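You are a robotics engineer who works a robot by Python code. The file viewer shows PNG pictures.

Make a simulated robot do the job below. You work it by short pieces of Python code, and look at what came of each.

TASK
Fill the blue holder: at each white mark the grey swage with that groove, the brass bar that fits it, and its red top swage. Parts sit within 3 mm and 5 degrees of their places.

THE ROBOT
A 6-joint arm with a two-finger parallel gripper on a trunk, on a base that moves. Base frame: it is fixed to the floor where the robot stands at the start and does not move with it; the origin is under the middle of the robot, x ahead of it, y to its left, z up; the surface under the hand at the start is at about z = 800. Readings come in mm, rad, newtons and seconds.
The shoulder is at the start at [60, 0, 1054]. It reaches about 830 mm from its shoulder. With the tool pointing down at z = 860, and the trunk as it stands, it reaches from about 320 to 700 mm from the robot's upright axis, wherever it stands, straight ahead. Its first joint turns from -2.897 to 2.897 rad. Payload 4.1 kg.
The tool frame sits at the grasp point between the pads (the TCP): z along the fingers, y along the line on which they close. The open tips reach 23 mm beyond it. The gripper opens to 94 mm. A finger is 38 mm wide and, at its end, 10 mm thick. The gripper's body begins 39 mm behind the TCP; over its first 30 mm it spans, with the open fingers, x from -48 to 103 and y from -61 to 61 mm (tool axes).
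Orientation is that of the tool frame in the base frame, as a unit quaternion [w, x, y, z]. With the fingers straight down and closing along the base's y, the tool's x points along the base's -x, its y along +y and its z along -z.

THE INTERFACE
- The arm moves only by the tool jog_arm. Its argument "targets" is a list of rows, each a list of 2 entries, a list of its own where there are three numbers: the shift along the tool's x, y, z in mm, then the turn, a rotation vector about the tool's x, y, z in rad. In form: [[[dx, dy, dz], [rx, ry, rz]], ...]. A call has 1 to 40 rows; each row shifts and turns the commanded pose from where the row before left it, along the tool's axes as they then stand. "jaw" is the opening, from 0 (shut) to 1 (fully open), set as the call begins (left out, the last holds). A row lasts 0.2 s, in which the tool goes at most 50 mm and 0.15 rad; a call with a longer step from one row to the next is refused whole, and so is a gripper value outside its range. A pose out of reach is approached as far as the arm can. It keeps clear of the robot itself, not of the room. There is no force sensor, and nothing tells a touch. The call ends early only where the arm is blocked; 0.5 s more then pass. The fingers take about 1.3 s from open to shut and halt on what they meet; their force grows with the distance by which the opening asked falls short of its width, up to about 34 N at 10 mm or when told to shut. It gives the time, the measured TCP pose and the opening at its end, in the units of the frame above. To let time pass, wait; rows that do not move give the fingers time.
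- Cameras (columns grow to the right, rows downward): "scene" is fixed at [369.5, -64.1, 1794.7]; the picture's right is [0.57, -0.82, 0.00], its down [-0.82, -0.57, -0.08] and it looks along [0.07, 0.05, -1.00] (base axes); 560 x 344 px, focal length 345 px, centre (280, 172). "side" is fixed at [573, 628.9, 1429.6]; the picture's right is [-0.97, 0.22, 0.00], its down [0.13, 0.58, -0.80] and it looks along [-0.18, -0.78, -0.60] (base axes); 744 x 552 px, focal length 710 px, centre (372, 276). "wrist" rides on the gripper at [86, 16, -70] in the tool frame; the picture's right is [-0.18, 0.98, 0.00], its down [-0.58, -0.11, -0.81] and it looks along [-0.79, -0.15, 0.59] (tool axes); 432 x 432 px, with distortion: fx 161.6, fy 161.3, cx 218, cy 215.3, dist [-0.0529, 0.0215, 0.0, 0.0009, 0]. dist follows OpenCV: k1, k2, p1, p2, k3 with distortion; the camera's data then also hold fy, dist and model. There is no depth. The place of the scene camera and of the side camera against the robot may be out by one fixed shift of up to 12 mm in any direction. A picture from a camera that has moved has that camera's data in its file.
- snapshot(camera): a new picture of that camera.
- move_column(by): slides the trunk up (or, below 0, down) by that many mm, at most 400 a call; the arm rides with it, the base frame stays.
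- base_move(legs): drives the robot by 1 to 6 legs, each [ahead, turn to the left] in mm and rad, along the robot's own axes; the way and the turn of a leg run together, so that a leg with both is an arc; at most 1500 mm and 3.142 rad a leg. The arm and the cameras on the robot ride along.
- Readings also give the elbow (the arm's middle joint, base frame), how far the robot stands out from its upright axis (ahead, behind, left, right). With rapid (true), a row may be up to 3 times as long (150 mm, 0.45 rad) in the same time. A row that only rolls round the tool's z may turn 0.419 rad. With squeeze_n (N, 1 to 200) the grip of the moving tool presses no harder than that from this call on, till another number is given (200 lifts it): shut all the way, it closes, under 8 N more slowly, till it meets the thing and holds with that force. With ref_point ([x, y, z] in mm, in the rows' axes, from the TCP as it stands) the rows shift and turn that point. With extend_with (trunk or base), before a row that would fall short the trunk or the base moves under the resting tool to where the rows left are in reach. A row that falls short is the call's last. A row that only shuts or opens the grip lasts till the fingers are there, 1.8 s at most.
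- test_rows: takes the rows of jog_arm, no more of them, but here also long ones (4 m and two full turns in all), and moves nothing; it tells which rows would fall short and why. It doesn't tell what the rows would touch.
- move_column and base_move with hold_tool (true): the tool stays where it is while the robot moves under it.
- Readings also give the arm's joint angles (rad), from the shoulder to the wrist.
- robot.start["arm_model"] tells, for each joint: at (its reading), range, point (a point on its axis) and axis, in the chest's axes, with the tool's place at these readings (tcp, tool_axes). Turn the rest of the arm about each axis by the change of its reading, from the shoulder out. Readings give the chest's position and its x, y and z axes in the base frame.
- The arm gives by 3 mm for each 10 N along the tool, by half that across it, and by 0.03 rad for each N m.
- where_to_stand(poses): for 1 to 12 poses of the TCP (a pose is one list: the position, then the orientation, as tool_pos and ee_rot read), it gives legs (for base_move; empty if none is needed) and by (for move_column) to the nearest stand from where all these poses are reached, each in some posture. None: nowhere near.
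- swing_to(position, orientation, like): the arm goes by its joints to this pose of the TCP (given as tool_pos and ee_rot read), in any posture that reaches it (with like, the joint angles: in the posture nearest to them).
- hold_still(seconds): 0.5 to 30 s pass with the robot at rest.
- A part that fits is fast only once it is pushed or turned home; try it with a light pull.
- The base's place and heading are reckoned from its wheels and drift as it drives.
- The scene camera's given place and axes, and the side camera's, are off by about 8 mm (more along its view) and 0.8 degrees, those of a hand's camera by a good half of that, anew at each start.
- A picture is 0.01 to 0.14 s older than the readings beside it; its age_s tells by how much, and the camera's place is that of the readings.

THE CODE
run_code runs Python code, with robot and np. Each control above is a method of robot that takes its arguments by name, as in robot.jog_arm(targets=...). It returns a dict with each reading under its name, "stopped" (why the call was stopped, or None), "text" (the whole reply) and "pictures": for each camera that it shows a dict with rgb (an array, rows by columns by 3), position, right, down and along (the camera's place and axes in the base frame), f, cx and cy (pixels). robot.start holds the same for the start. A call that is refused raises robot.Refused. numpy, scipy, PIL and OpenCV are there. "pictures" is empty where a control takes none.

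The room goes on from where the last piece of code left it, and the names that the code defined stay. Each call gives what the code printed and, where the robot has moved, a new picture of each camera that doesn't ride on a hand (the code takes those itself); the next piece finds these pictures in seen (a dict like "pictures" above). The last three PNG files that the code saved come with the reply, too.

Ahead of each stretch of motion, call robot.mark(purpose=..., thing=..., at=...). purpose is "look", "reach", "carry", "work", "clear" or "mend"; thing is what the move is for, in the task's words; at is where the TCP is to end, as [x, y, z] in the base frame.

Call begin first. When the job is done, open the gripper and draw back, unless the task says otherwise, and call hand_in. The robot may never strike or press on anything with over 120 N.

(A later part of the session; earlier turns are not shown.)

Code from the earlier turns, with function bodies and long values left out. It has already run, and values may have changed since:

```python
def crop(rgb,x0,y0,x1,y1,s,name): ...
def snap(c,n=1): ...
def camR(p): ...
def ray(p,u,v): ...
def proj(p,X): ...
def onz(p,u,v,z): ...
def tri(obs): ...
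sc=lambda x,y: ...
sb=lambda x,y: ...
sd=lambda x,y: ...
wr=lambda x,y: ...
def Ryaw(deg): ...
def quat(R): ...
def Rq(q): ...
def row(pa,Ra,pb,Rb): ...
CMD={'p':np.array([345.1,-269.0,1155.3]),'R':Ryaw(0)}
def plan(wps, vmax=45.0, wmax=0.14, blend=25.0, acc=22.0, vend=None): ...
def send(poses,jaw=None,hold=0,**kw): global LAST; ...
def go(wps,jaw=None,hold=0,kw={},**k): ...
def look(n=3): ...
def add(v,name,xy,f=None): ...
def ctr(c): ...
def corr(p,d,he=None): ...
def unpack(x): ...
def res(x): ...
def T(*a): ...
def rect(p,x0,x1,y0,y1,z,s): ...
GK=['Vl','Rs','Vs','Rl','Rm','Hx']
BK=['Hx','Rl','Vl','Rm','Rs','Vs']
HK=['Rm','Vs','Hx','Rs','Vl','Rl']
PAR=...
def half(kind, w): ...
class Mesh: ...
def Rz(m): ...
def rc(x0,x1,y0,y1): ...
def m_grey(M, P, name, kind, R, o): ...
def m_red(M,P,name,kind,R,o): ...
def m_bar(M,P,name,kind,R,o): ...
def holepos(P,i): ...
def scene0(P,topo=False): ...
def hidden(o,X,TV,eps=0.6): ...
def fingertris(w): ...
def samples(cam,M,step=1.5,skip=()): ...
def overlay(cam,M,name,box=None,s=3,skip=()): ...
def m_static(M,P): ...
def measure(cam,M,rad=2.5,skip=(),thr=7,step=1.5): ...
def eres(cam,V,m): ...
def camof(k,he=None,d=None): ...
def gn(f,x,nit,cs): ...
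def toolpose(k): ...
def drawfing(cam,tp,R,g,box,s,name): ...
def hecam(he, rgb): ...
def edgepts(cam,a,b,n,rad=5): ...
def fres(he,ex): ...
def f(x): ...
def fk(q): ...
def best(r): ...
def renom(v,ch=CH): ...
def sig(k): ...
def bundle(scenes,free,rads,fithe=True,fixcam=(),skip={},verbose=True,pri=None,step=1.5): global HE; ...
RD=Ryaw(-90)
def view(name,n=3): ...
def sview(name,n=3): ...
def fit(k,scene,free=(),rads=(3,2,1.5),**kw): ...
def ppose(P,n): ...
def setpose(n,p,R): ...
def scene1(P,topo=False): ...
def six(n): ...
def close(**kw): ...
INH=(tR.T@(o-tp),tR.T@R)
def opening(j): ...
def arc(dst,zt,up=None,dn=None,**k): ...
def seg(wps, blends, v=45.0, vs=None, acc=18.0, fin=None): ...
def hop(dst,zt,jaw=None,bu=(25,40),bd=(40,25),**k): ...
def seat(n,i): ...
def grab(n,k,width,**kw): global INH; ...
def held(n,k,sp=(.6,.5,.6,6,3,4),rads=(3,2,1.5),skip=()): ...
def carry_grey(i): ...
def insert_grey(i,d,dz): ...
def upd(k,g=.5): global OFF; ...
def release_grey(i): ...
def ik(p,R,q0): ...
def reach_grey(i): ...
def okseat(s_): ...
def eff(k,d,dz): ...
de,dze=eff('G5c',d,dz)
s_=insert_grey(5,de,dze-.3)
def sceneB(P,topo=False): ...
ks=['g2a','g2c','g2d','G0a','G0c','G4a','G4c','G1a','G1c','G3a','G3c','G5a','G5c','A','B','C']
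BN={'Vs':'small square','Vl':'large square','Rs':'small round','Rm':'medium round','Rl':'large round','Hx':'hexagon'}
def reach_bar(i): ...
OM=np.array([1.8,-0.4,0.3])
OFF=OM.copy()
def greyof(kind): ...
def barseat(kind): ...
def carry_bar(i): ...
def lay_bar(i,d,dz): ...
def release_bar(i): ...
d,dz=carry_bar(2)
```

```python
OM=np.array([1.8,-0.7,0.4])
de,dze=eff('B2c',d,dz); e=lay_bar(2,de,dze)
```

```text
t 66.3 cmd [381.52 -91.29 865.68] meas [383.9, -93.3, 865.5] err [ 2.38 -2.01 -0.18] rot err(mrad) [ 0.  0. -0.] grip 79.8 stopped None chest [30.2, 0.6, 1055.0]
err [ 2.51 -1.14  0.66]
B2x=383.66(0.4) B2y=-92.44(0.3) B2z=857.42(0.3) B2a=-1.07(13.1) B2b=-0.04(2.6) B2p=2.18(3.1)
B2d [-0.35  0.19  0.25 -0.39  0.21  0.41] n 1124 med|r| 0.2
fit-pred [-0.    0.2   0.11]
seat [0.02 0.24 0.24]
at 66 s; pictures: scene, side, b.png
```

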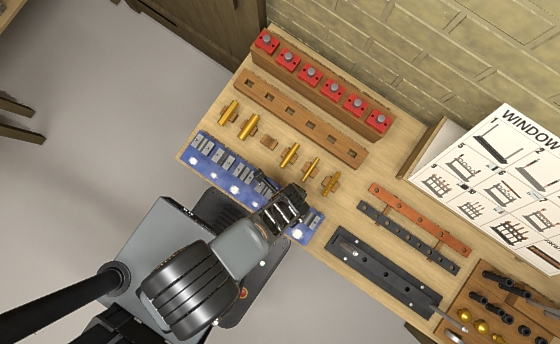

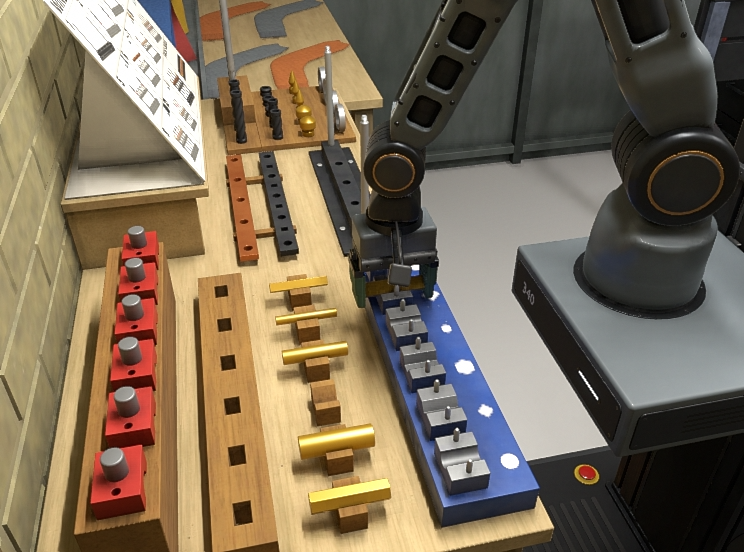

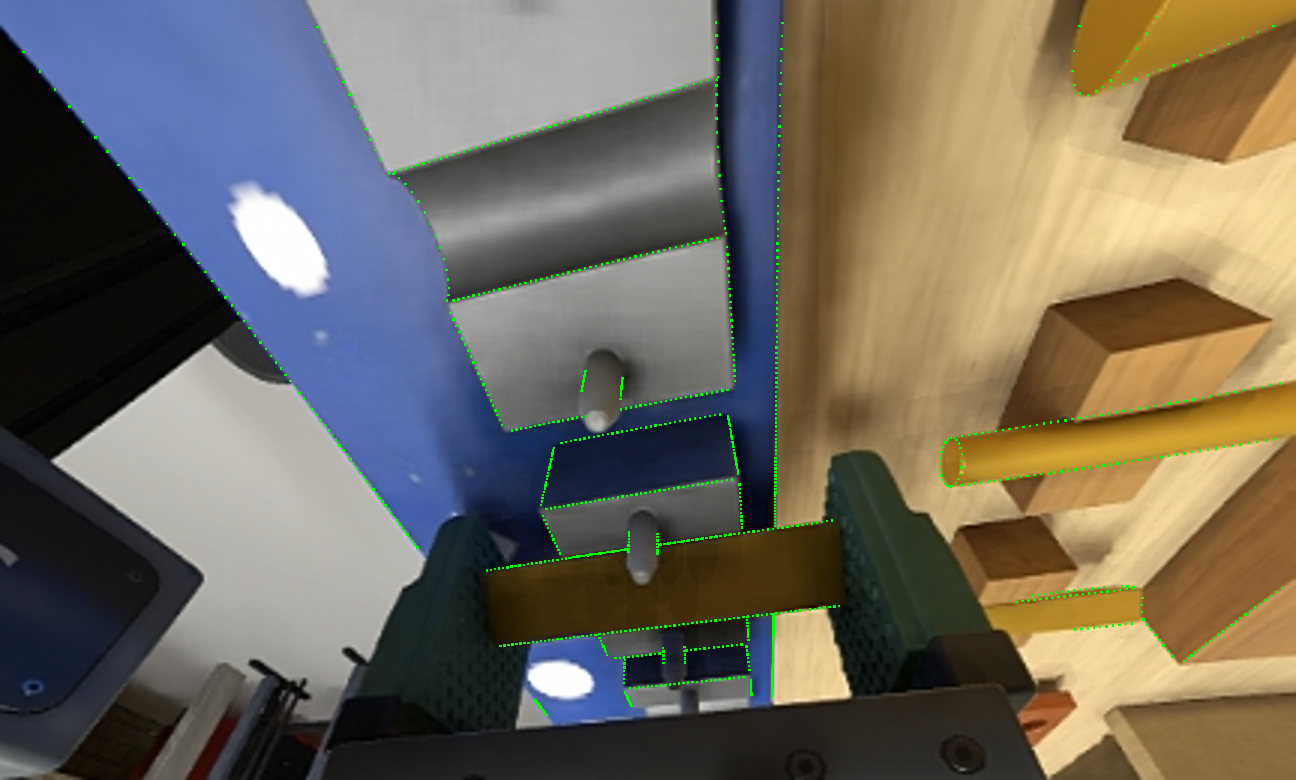

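```python
def okbar(e): assert abs(e[0])<1.5 and abs(e[1])<1.3 and abs(e[2])<1.6, e
def do_bar(i):
    global OFF
    OFF=OM.copy(); reach_bar(i); OFF=OM.copy(); d,dz=carry_bar(i); assert np.hypot(*d[:2])<3.5
    de,dze=eff(f'B{i}c',d,dz); e=lay_bar(i,de,dze); okbar(e)
release_bar(2); do_bar(4)
```

```text
t 67.3 cmd [381.52 -91.29 865.68] meas [383.2, -92.1, 865.5] err [ 1.68 -0.81 -0.18] rot err(mrad) [0.   0.   2.83] grip 93.7 stopped None chest [30.3, 0.8, 1054.9]
t 69.3 cmd [497.13 -92.   835.72] meas [499.2, -93.5, 836.3] err [ 2.07 -1.5   0.58] rot err(mrad) [0.   0.   2.83] grip 93.7 stopped None chest [30.2, 0.7, 1054.9]
B4x=498.89(0.2) B4y=-92.51(0.1)
B4a [-0.65  0.49 -0.22  0.35  1.43  0.98] n 740 med|r| 0.21
tool-grasp [-0.58 -0.14  9.52]
err [ 1.17 -0.65  0.92] OFF [ 1.61 -0.69  0.56]
t 70.6 cmd [497.13 -92.   835.72] meas [499.3, -93.5, 836.2] err [ 2.17 -1.5   0.48] rot err(mrad) [ 0.  0. -0.] grip 79.3 stopped None chest [30.3, 0.7, 1054.9]
in hand [0.13 0.1  9.52] [ 0.   -0.96  0.  ]
t 72.9 cmd [382.12 -21.57 886.31] meas [384.0, -21.8, 887.6] err [ 1.88 -0.23  1.29] rot err(mrad) [ 0.  0. -0.] grip 79.3 stopped None chest [30.3, 0.7, 1054.9]
B4x=384.66(0.4) B4y=-21.83(0.4) B4z=878.32(0.4) B4a=0.12(13.4) B4b=0.14(2.6) B4p=1.84(3.2)
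B4c [ 0.37 -0.41  0.03  0.33  0.47  0.26] n 1189 med|r| 0.21
fit-pred [ 0.   -0.05  0.07]
bar-seat [ 0.73  0.29 21.13] grey-hole [-0.23 -0.88  0.  ]
err [ 2.42 -0.37  1.45] OFF [ 1.99 -0.6   0.71]
t 74.2 cmd [381.7 -21.7 865.5] meas [384.4, -21.3, 866.1] err [2.7 0.4 0.6] rot err(mrad) [-1.41 -1.41  2.83] grip 79.3 stopped None chest [30.2, 0.7, 1055.0]
err [ 2.91 -0.01  1.29]
B4x=384.24(0.4) B4y=-22.03(0.4) B4z=857.34(0.4) B4a=-0.17(13.4) B4b=-0.81(2.6) B4p=1.22(3.2)
B4d [-0.3  -0.45  0.42  0.75  1.32  0.05] n 1138 med|r| 0.21
fit-pred [ 0.   -0.01 -0.05]
seat [0.31 0.1  0.16]
at 74 s; pictures: scene, side, c.png, a.png, b.png
```

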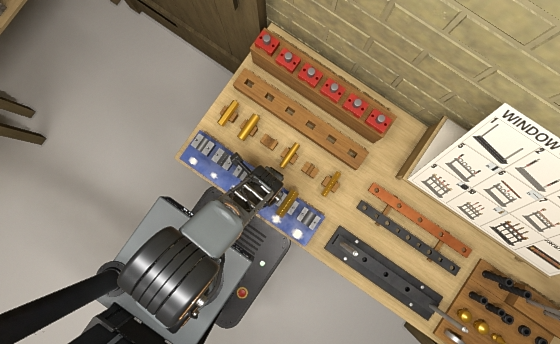

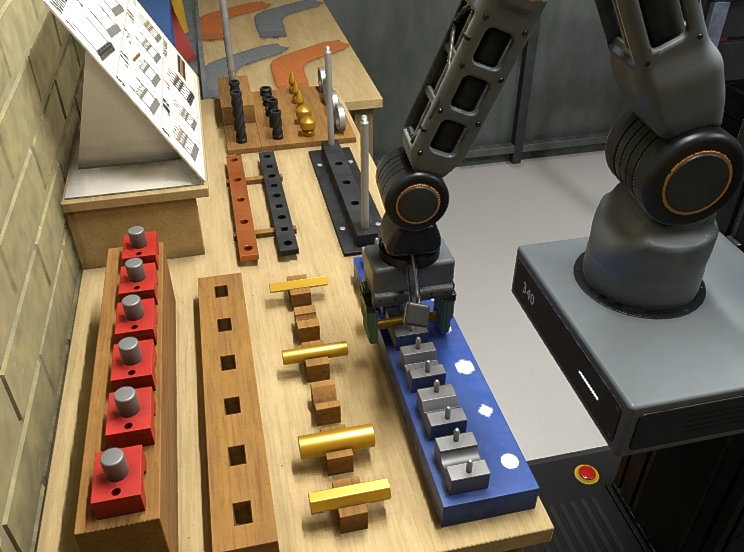

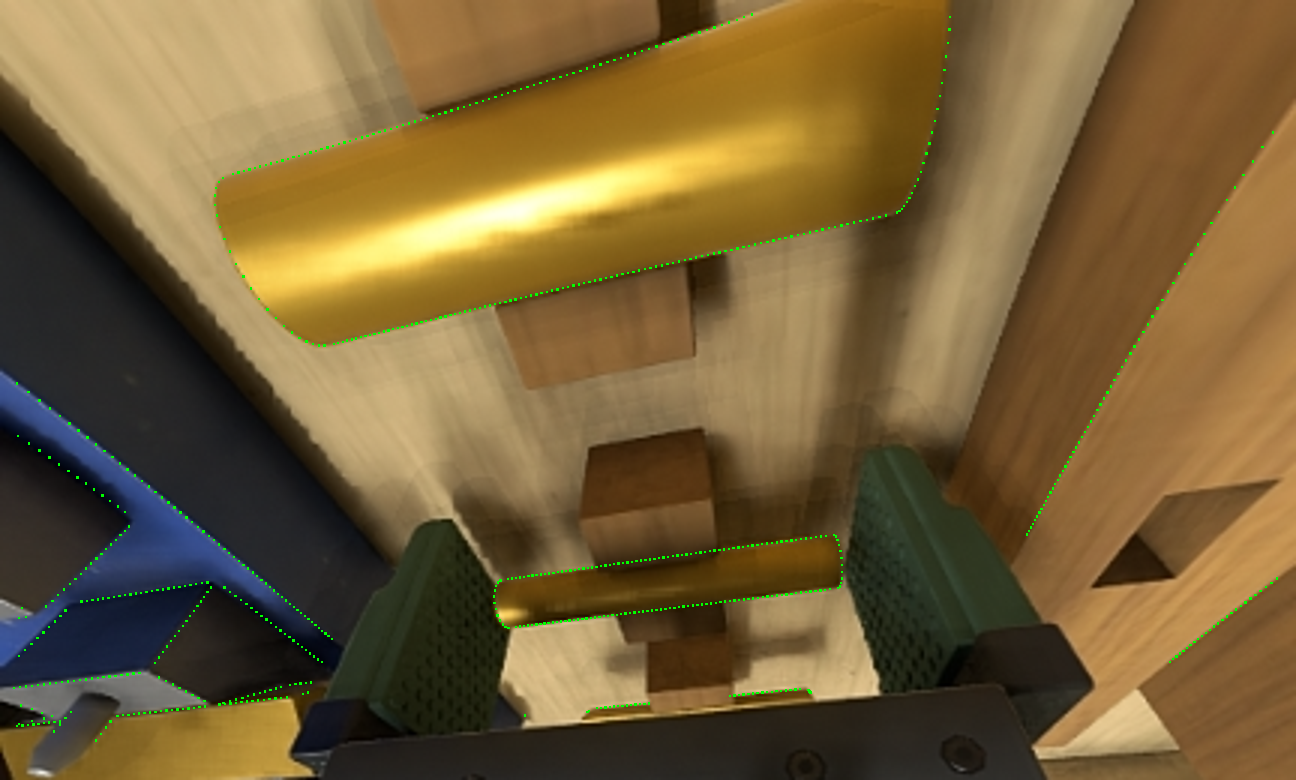

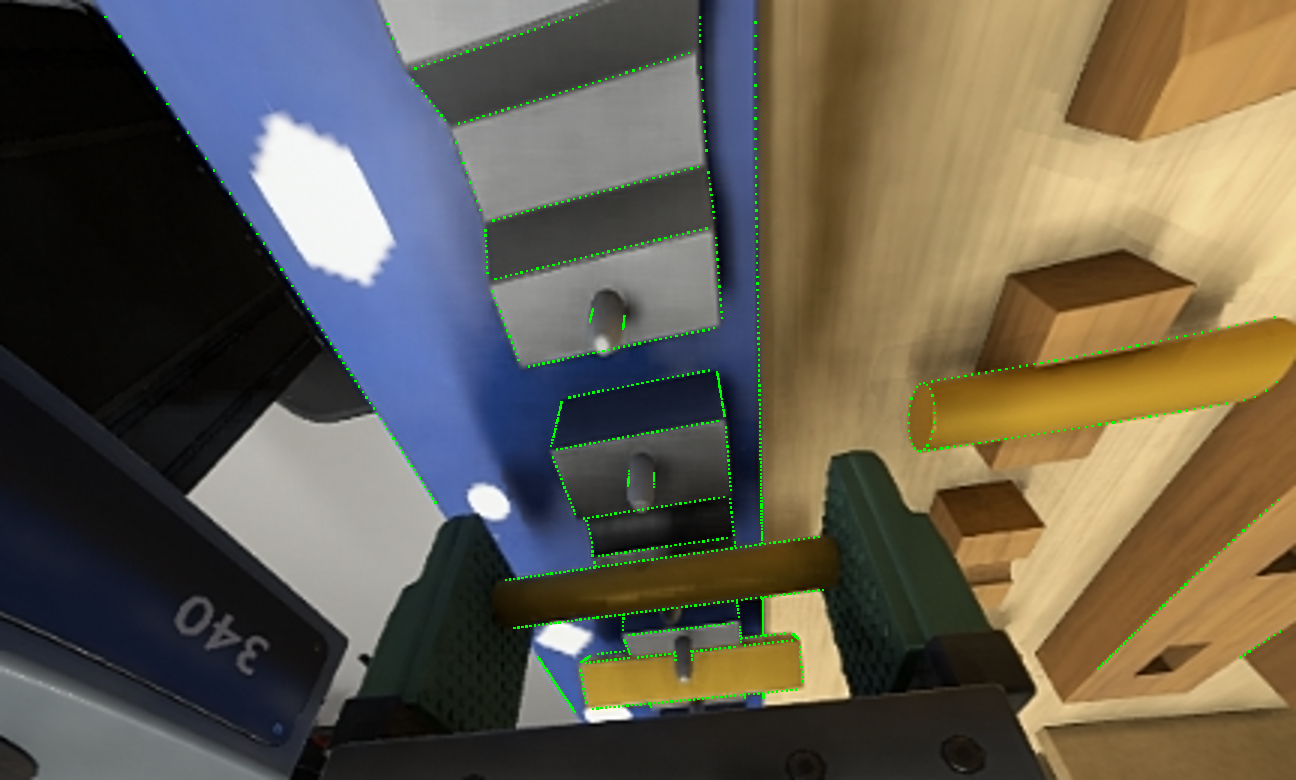

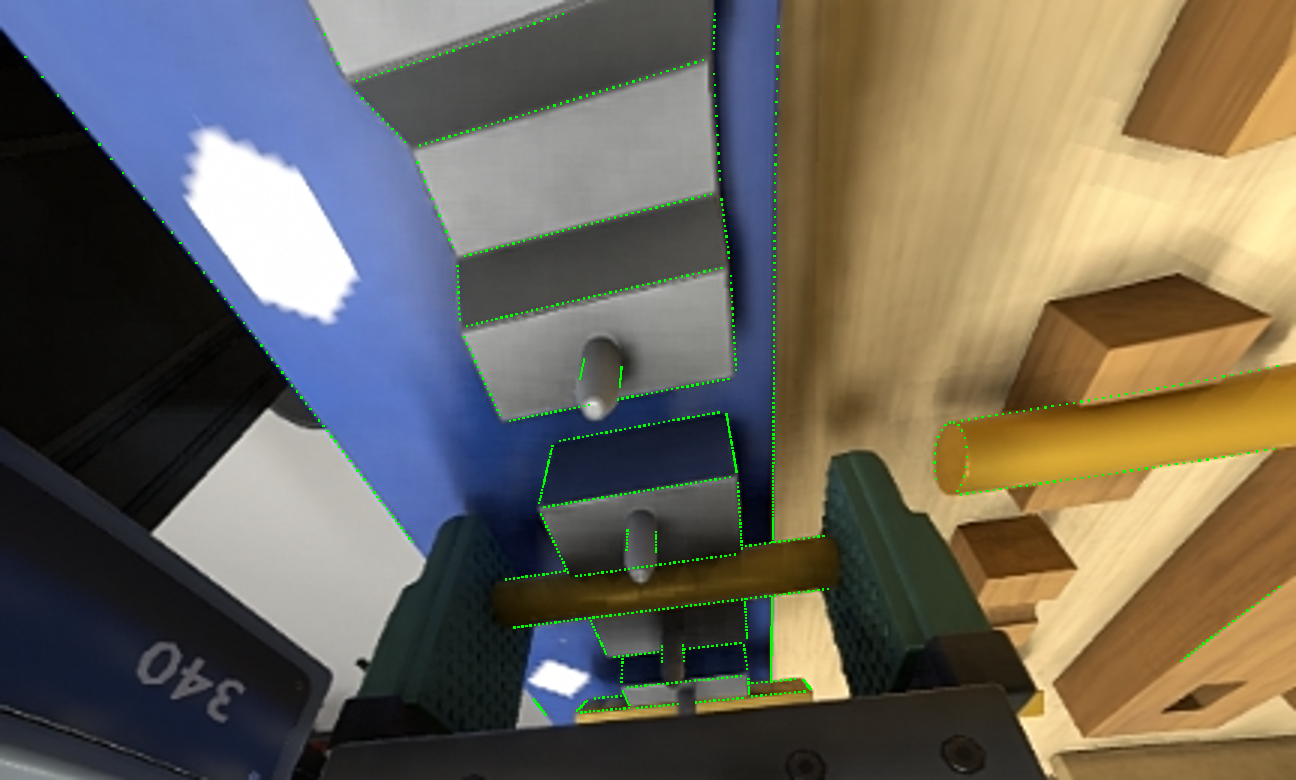

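```python
release_bar(4); do_bar(3)
```

```text
t 74.9 cmd [381.7 -21.7 865.5] meas [384.3, -21.3, 866.0] err [2.6 0.4 0.5] rot err(mrad) [0.   0.   2.83] grip 94.1 stopped None chest [30.3, 0.8, 1054.9]
t 77.0 cmd [497.25 -20.88 835.87] meas [498.5, -20.3, 835.9] err [1.25 0.58 0.03] rot err(mrad) [0.   0.   2.83] grip 94.1 stopped None chest [30.2, 0.8, 1054.9]
B3x=498.87(0.1) B3y=-21.64(0.1)
B3a [ 0.16 -0.33  0.08  0.5  -0.15 -0.01] n 466 med|r| 0.14
tool-grasp [-0.04  1.13  8.56]
err [ 1.57  0.37 -0.04] OFF [ 1.73 -0.38  0.27]
t 78.3 cmd [497.25 -20.88 835.87] meas [498.7, -20.3, 836.2] err [1.45 0.58 0.33] rot err(mrad) [0.   0.   2.83] grip 79.6 stopped None chest [30.3, 0.8, 1054.9]
in hand [-1.14  0.1   8.56] [ 0.   -0.78  0.  ]
t 81.0 cmd [382.55 192.96 885.35] meas [385.6, 192.8, 885.1] err [ 3.05 -0.16 -0.25] rot err(mrad) [0.   0.   2.83] grip 79.6 stopped None chest [30.3, 0.8, 1054.9]
B3x=385.50(0.4) B3y=192.11(0.3) B3z=876.86(0.3) B3a=-0.53(13.4) B3b=-0.15(2.6) B3p=1.29(3.1)
B3c [-0.2   0.11 -0.08 -0.04  0.31  0.13] n 849 med|r| 0.2
fit-pred [-0.    0.07 -0.11]
bar-seat [ 0.91  0.9  19.68] grey-hole [ 0.28 -0.22  0.  ]
err [2.84 0.21 0.15] OFF [ 2.11 -0.43  0.32]
t 82.0 cmd [382.16 192.51 865.34] meas [383.6, 191.8, 865.5] err [ 1.44 -0.71  0.16] rot err(mrad) [0.   0.   2.83] grip 79.6 stopped None chest [30.3, 0.8, 1055.0]
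err [ 1.88 -0.14  0.89]
B3x=384.27(0.4) B3y=191.61(0.4) B3z=857.67(0.3) B3a=-0.12(13.4) B3b=-0.82(2.6) B3p=1.83(3.2)
B3d [ 0.19  0.31  0.14  0.2  -0.11 -0.12] n 807 med|r| 0.2
fit-pred [ 0.    0.01 -0.17]
seat [-0.33  0.41  0.48]
at 82 s; pictures: scene, side, c.png, a.png, b.png
```

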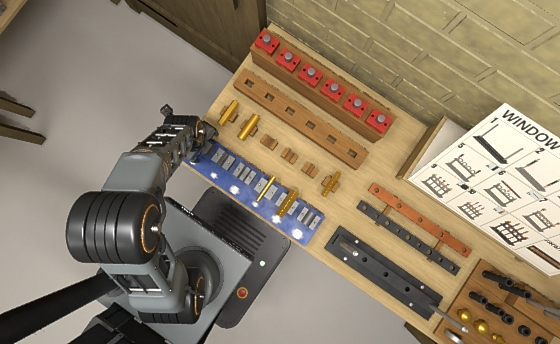

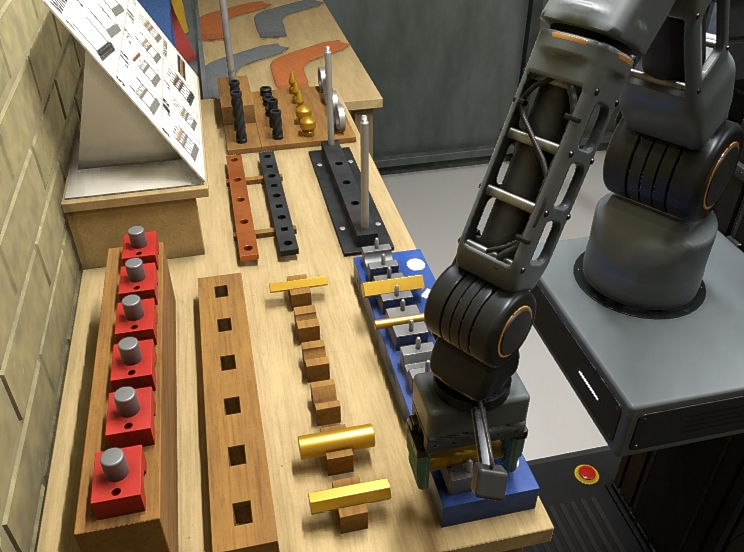

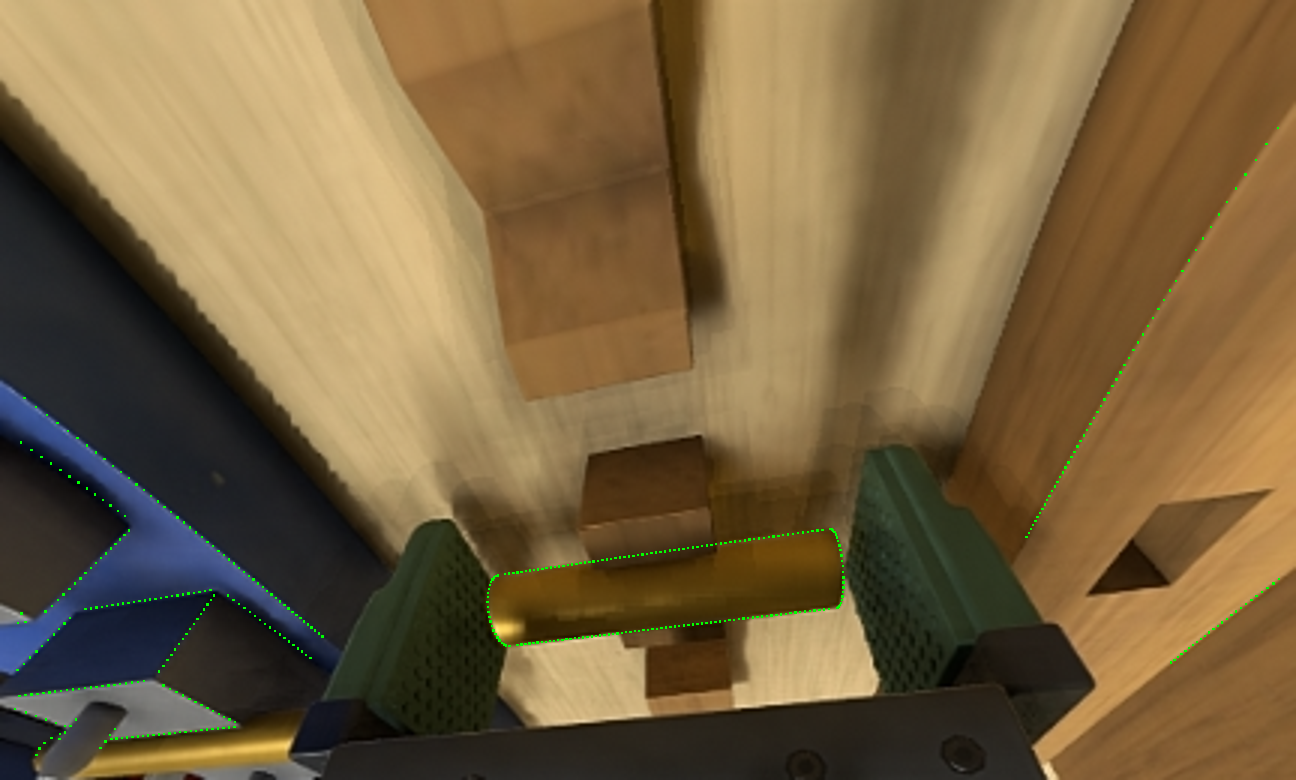

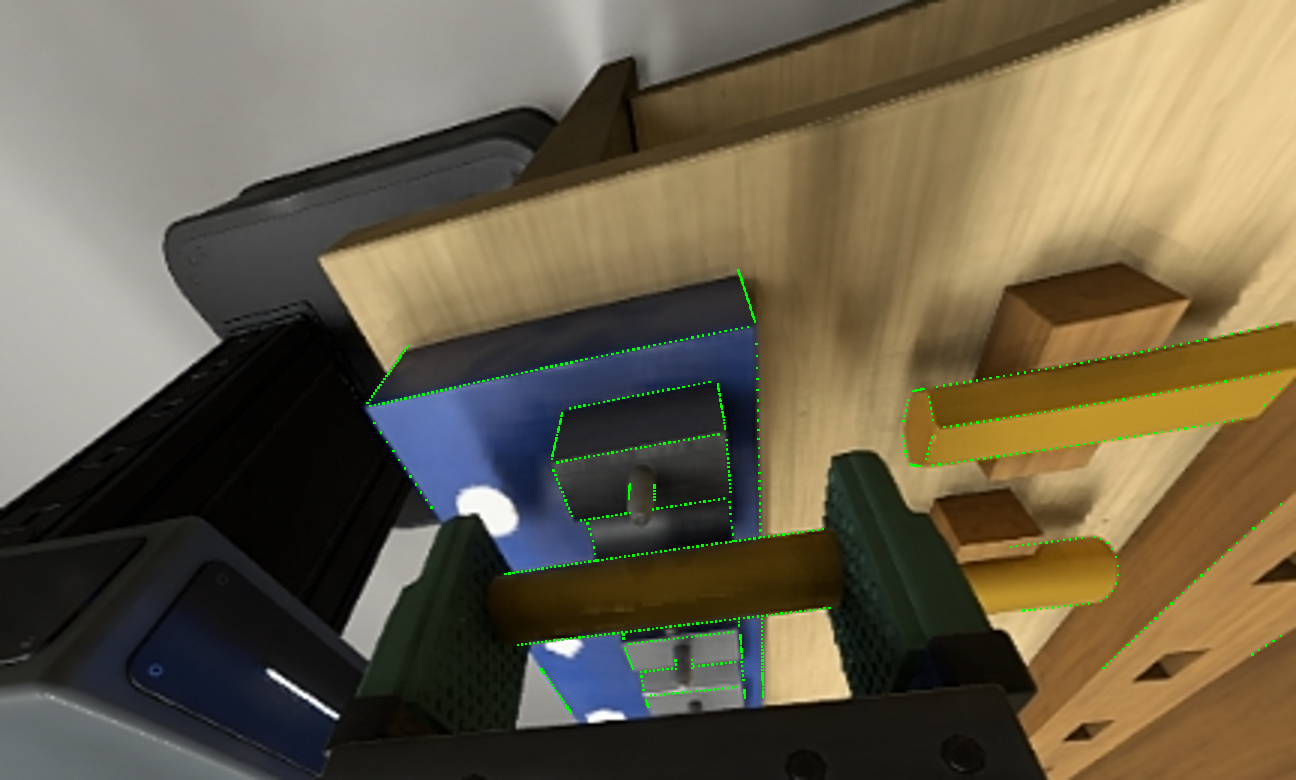

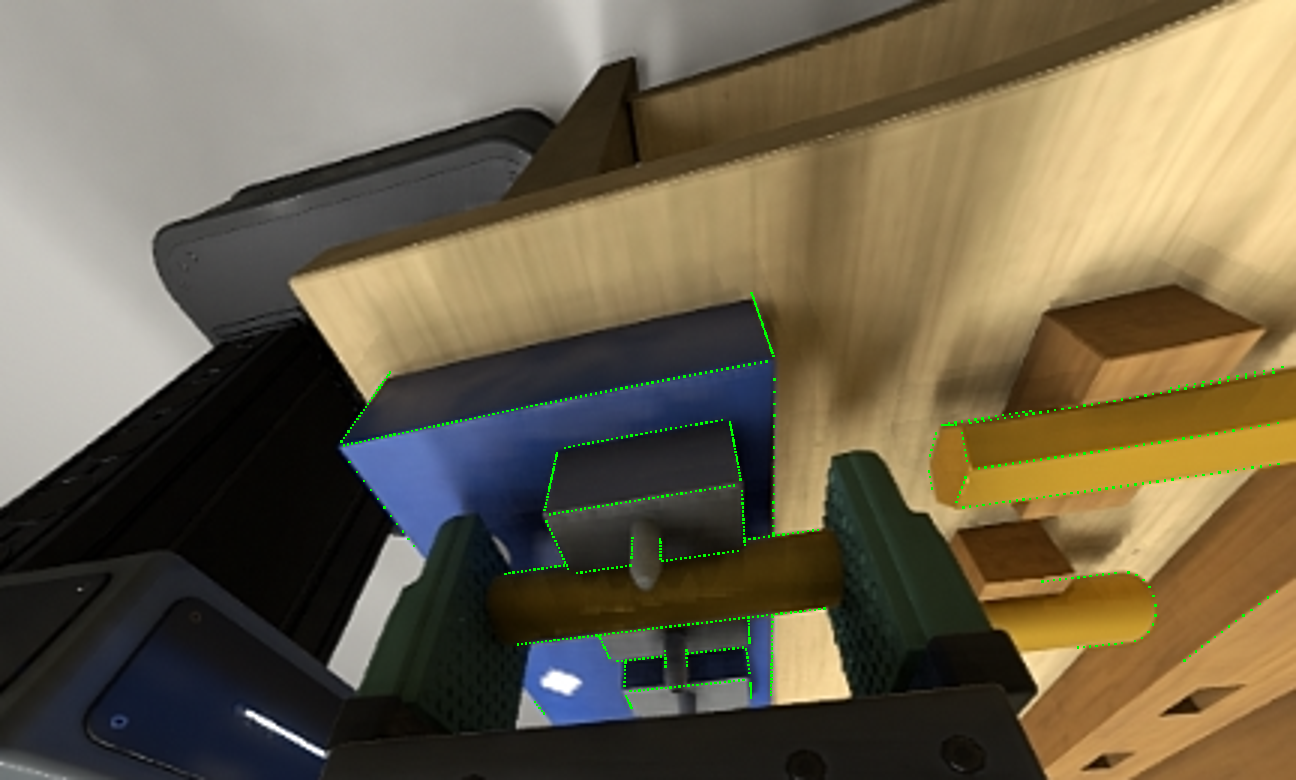

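```python
OM=np.array([1.9,-0.3,0.5])
release_bar(3); do_bar(0)
```

```text
t 83.0 cmd [382.16 192.51 865.34] meas [382.3, 192.9, 864.9] err [ 0.14  0.39 -0.44] rot err(mrad) [0.   0.   2.83] grip 93.6 stopped None chest [30.3, 0.8, 1054.9]
t 85.1 cmd [496.94 191.58 835.26] meas [498.5, 190.5, 834.5] err [ 1.56 -1.08 -0.76] rot err(mrad) [0.   0.   2.83] grip 93.6 stopped None chest [30.3, 0.8, 1054.9]
B0x=498.99(0.1) B0y=191.01(0.1)
B0a [ 0.2   0.12 -0.21  0.15 -0.16  0.68] n 594 med|r| 0.26
tool-grasp [-0.1  -0.14  8.06]
err [ 1.95 -0.71 -0.44] OFF [ 1.92 -0.42  0.22]
t 86.4 cmd [496.94 191.58 835.26] meas [498.6, 190.7, 834.1] err [ 1.66 -0.88 -1.16] rot err(mrad) [0.   0.   2.83] grip 79.7 stopped None chest [30.3, 0.8, 1054.9]
in hand [0.14 0.1  8.06] [ 0.  -0.1  0. ]
t 88.7 cmd [382.44  49.85 884.75] meas [385.3, 48.5, 885.4] err [ 2.86 -1.35  0.65] rot err(mrad) [0.   0.   2.83] grip 79.7 stopped None chest [30.4, 0.8, 1054.9]
B0x=385.00(0.4) B0y=48.96(0.3) B0z=877.69(0.3) B0a=14.73(6.7) B0b=0.74(2.5) B0p=1.76(2.9)
B0c [ 0.37  0.15 -0.15  0.63  1.29  0.05] n 1108 med|r| 0.18
fit-pred [0.   0.01 0.44]
bar-seat [ 0.41 -0.89 20.51] grey-hole [0.39 0.21 0.  ]
err [ 2.45 -1.02  0.54] OFF [ 2.06 -0.52  0.51]
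t 89.7 cmd [382.31  50.38 864.06] meas [382.6, 49.1, 864.2] err [ 0.29 -1.28  0.14] rot err(mrad) [0.   0.   2.83] grip 79.7 stopped None chest [30.2, 0.7, 1055.0]
err [ 1.21 -0.48  0.82]
B0x=383.98(0.3) B0y=49.43(0.3) B0z=857.15(0.3) B0a=14.45(7.8) B0b=0.01(2.5) B0p=1.87(3.1)
B0d [ 0.58 -0.29  0.    0.11  1.02 -0.92] n 1047 med|r| 0.27
fit-pred [-0.13 -0.17  0.41]
seat [-0.61 -0.43 -0.04]
at 90 s; pictures: scene, side, c.png, a.png, b.png
```

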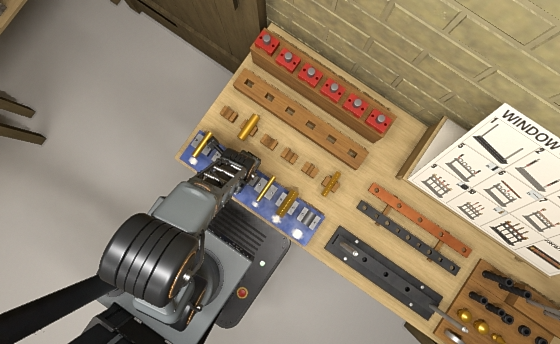

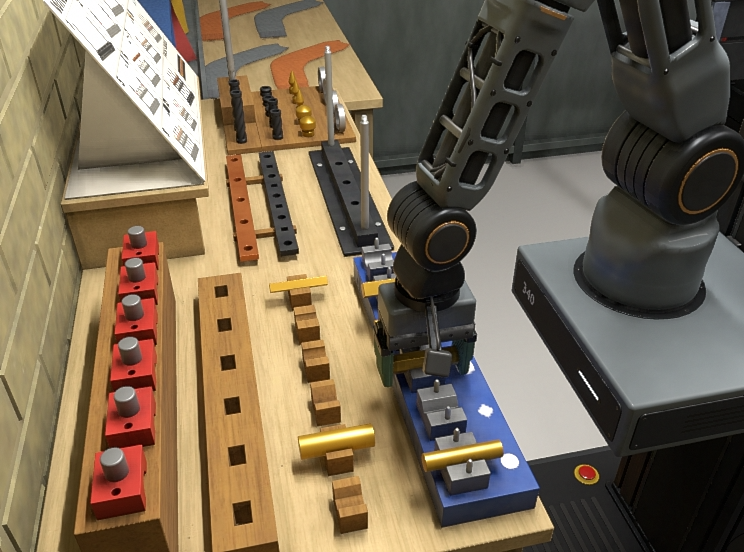

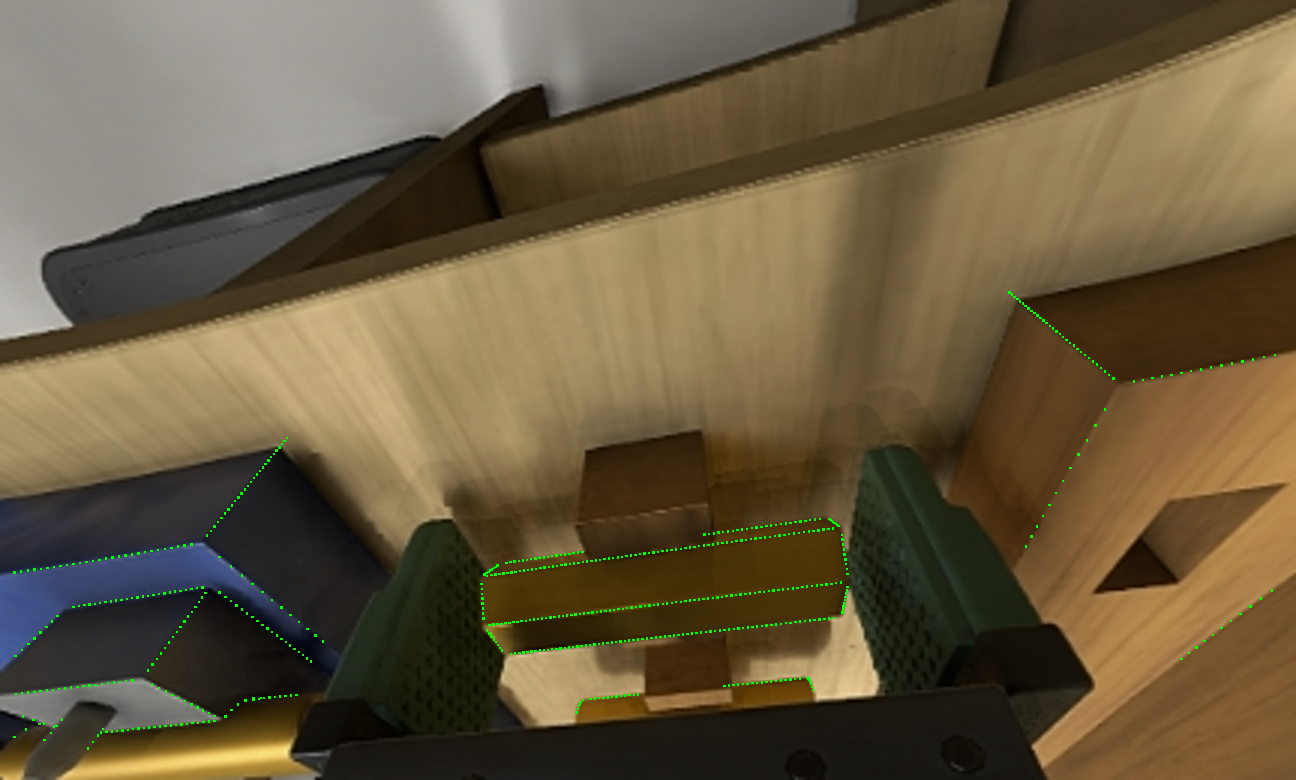

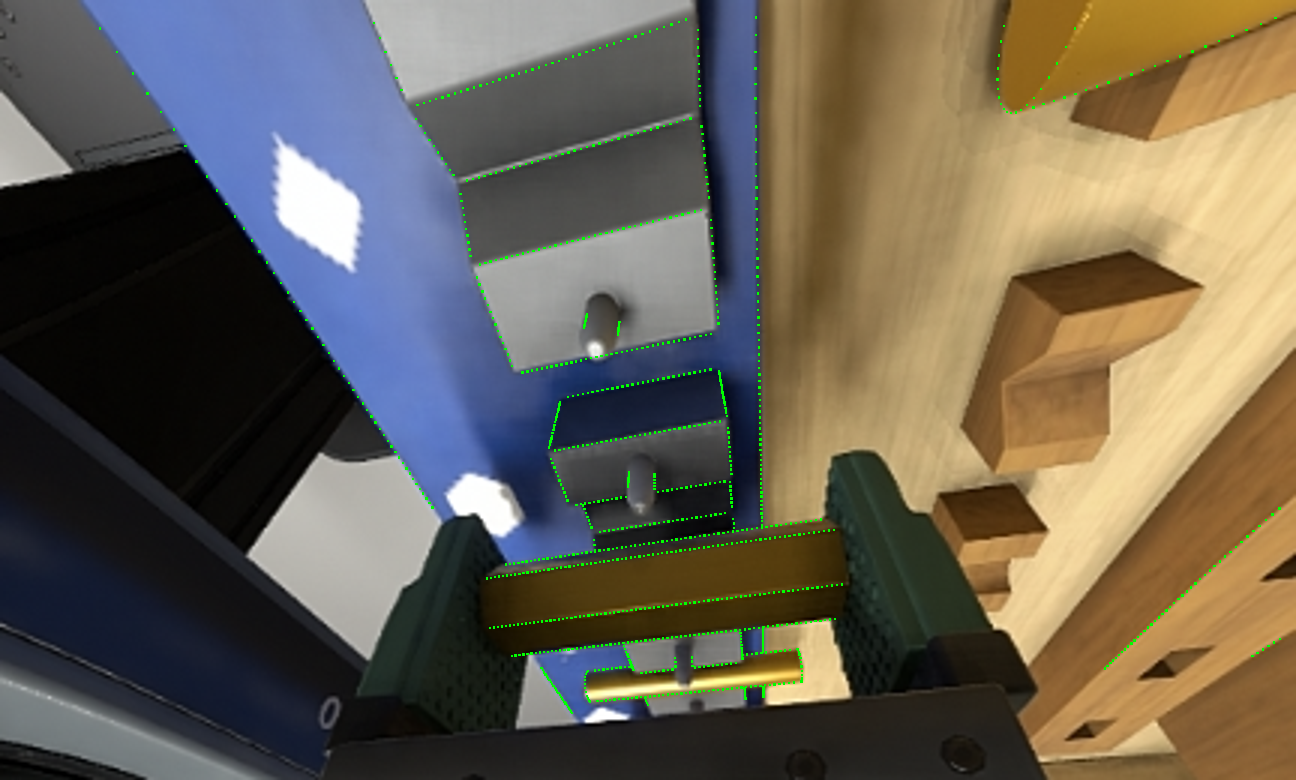

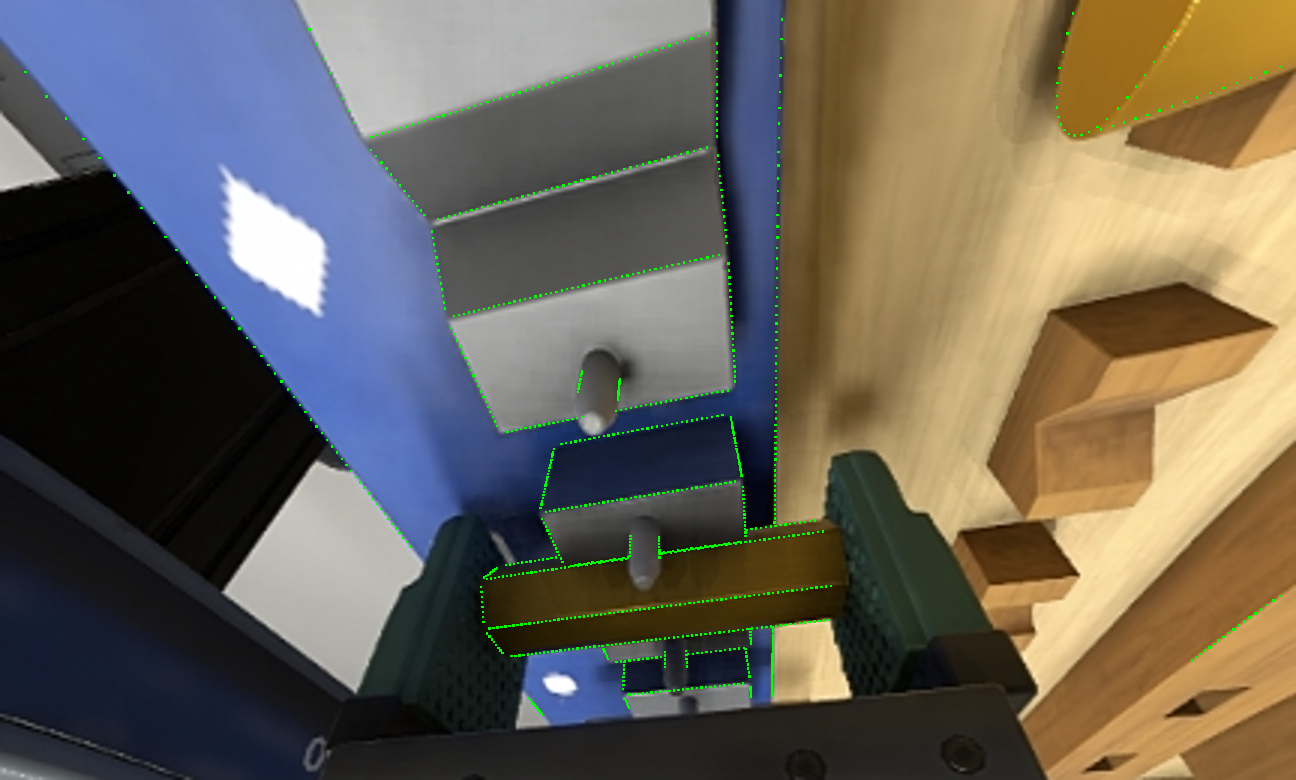

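```python
fit('B0d',scene1,['G2x','G2y','G2p'],rads=(2,1.5),pri={'G2x':(384.26,.6),'G2y':(120.5,.6),'G2p':(0,10)})
release_bar(0); do_bar(1)
```

```text
G2x=383.95(0.1) G2y=120.62(0.1) G2p=0.67(2.0)
B0d [ 0.31 -0.2   0.04  0.18  0.61  0.12] n 1056 med|r| 0.23
t 90.7 cmd [382.31  50.38 864.06] meas [383.6, 49.7, 863.3] err [ 1.29 -0.68 -0.76] rot err(mrad) [0.   0.   2.83] grip 93.8 stopped None chest [30.3, 0.8, 1054.9]
t 92.9 cmd [497.17 120.64 835.73] meas [498.6, 120.7, 835.2] err [ 1.43  0.06 -0.53] rot err(mrad) [0.   0.   2.83] grip 93.8 stopped None chest [30.4, 0.8, 1054.9]
B1x=498.94(0.1) B1y=120.26(0.2)
B1a [-0.21 -0.13 -0.25  0.27  0.69  0.3 ] n 410 med|r| 0.18
tool-grasp [-0.07  0.39  7.93]
err [ 1.69  0.02 -0.57] OFF [ 1.84 -0.21  0.18]
t 94.2 cmd [497.17 120.64 835.73] meas [498.6, 120.9, 835.6] err [ 1.43  0.26 -0.13] rot err(mrad) [0.   0.   2.83] grip 79.8 stopped None chest [30.3, 0.8, 1054.9]
in hand [-0.39  0.1   7.93] [ 0.  -0.2  0. ]
t 97.1 cmd [ 381.88 -162.55  884.62] meas [383.3, -164.6, 886.4] err [ 1.42 -2.05  1.78] rot err(mrad) [0.   0.   2.83] grip 79.8 stopped None chest [30.3, 0.7, 1054.9]
B1x=383.65(0.4) B1y=-164.03(0.3) B1z=877.79(0.3) B1a=-0.52(13.2) B1b=0.94(2.6) B1p=3.46(3.1)
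B1c [ 0.15  0.   -0.12  0.42 -0.13 -0.41] n 980 med|r| 0.22
fit-pred [-0.    0.08 -0.25]
bar-seat [-0.23 -0.86 20.61] grey-hole [-0.17 -0.13  0.  ]
err [ 1.66 -1.18  1.35] OFF [ 1.83 -0.56  0.76]
t 98.0 cmd [ 381.99 -162.13  864.24] meas [382.8, -162.8, 866.0] err [ 0.81 -0.67  1.76] rot err(mrad) [-2.83 -0.   -0.  ] grip 79.8 stopped None chest [30.2, 1.0, 1055.1]
err [ 1.25 -0.54  1.67]
B1x=383.63(0.4) B1y=-163.08(0.3) B1z=857.76(0.3) B1a=-1.66(13.2) B1b=-0.19(2.6) B1p=1.45(3.2)
B1d [ 0.23  0.17  0.04 -0.21 -0.28 -0.  ] n 1082 med|r| 0.29
fit-pred [-0.    0.13 -0.21]
seat [-0.25  0.09  0.57]
at 98 s; pictures: scene, side, c.png, a.png, b.png
```

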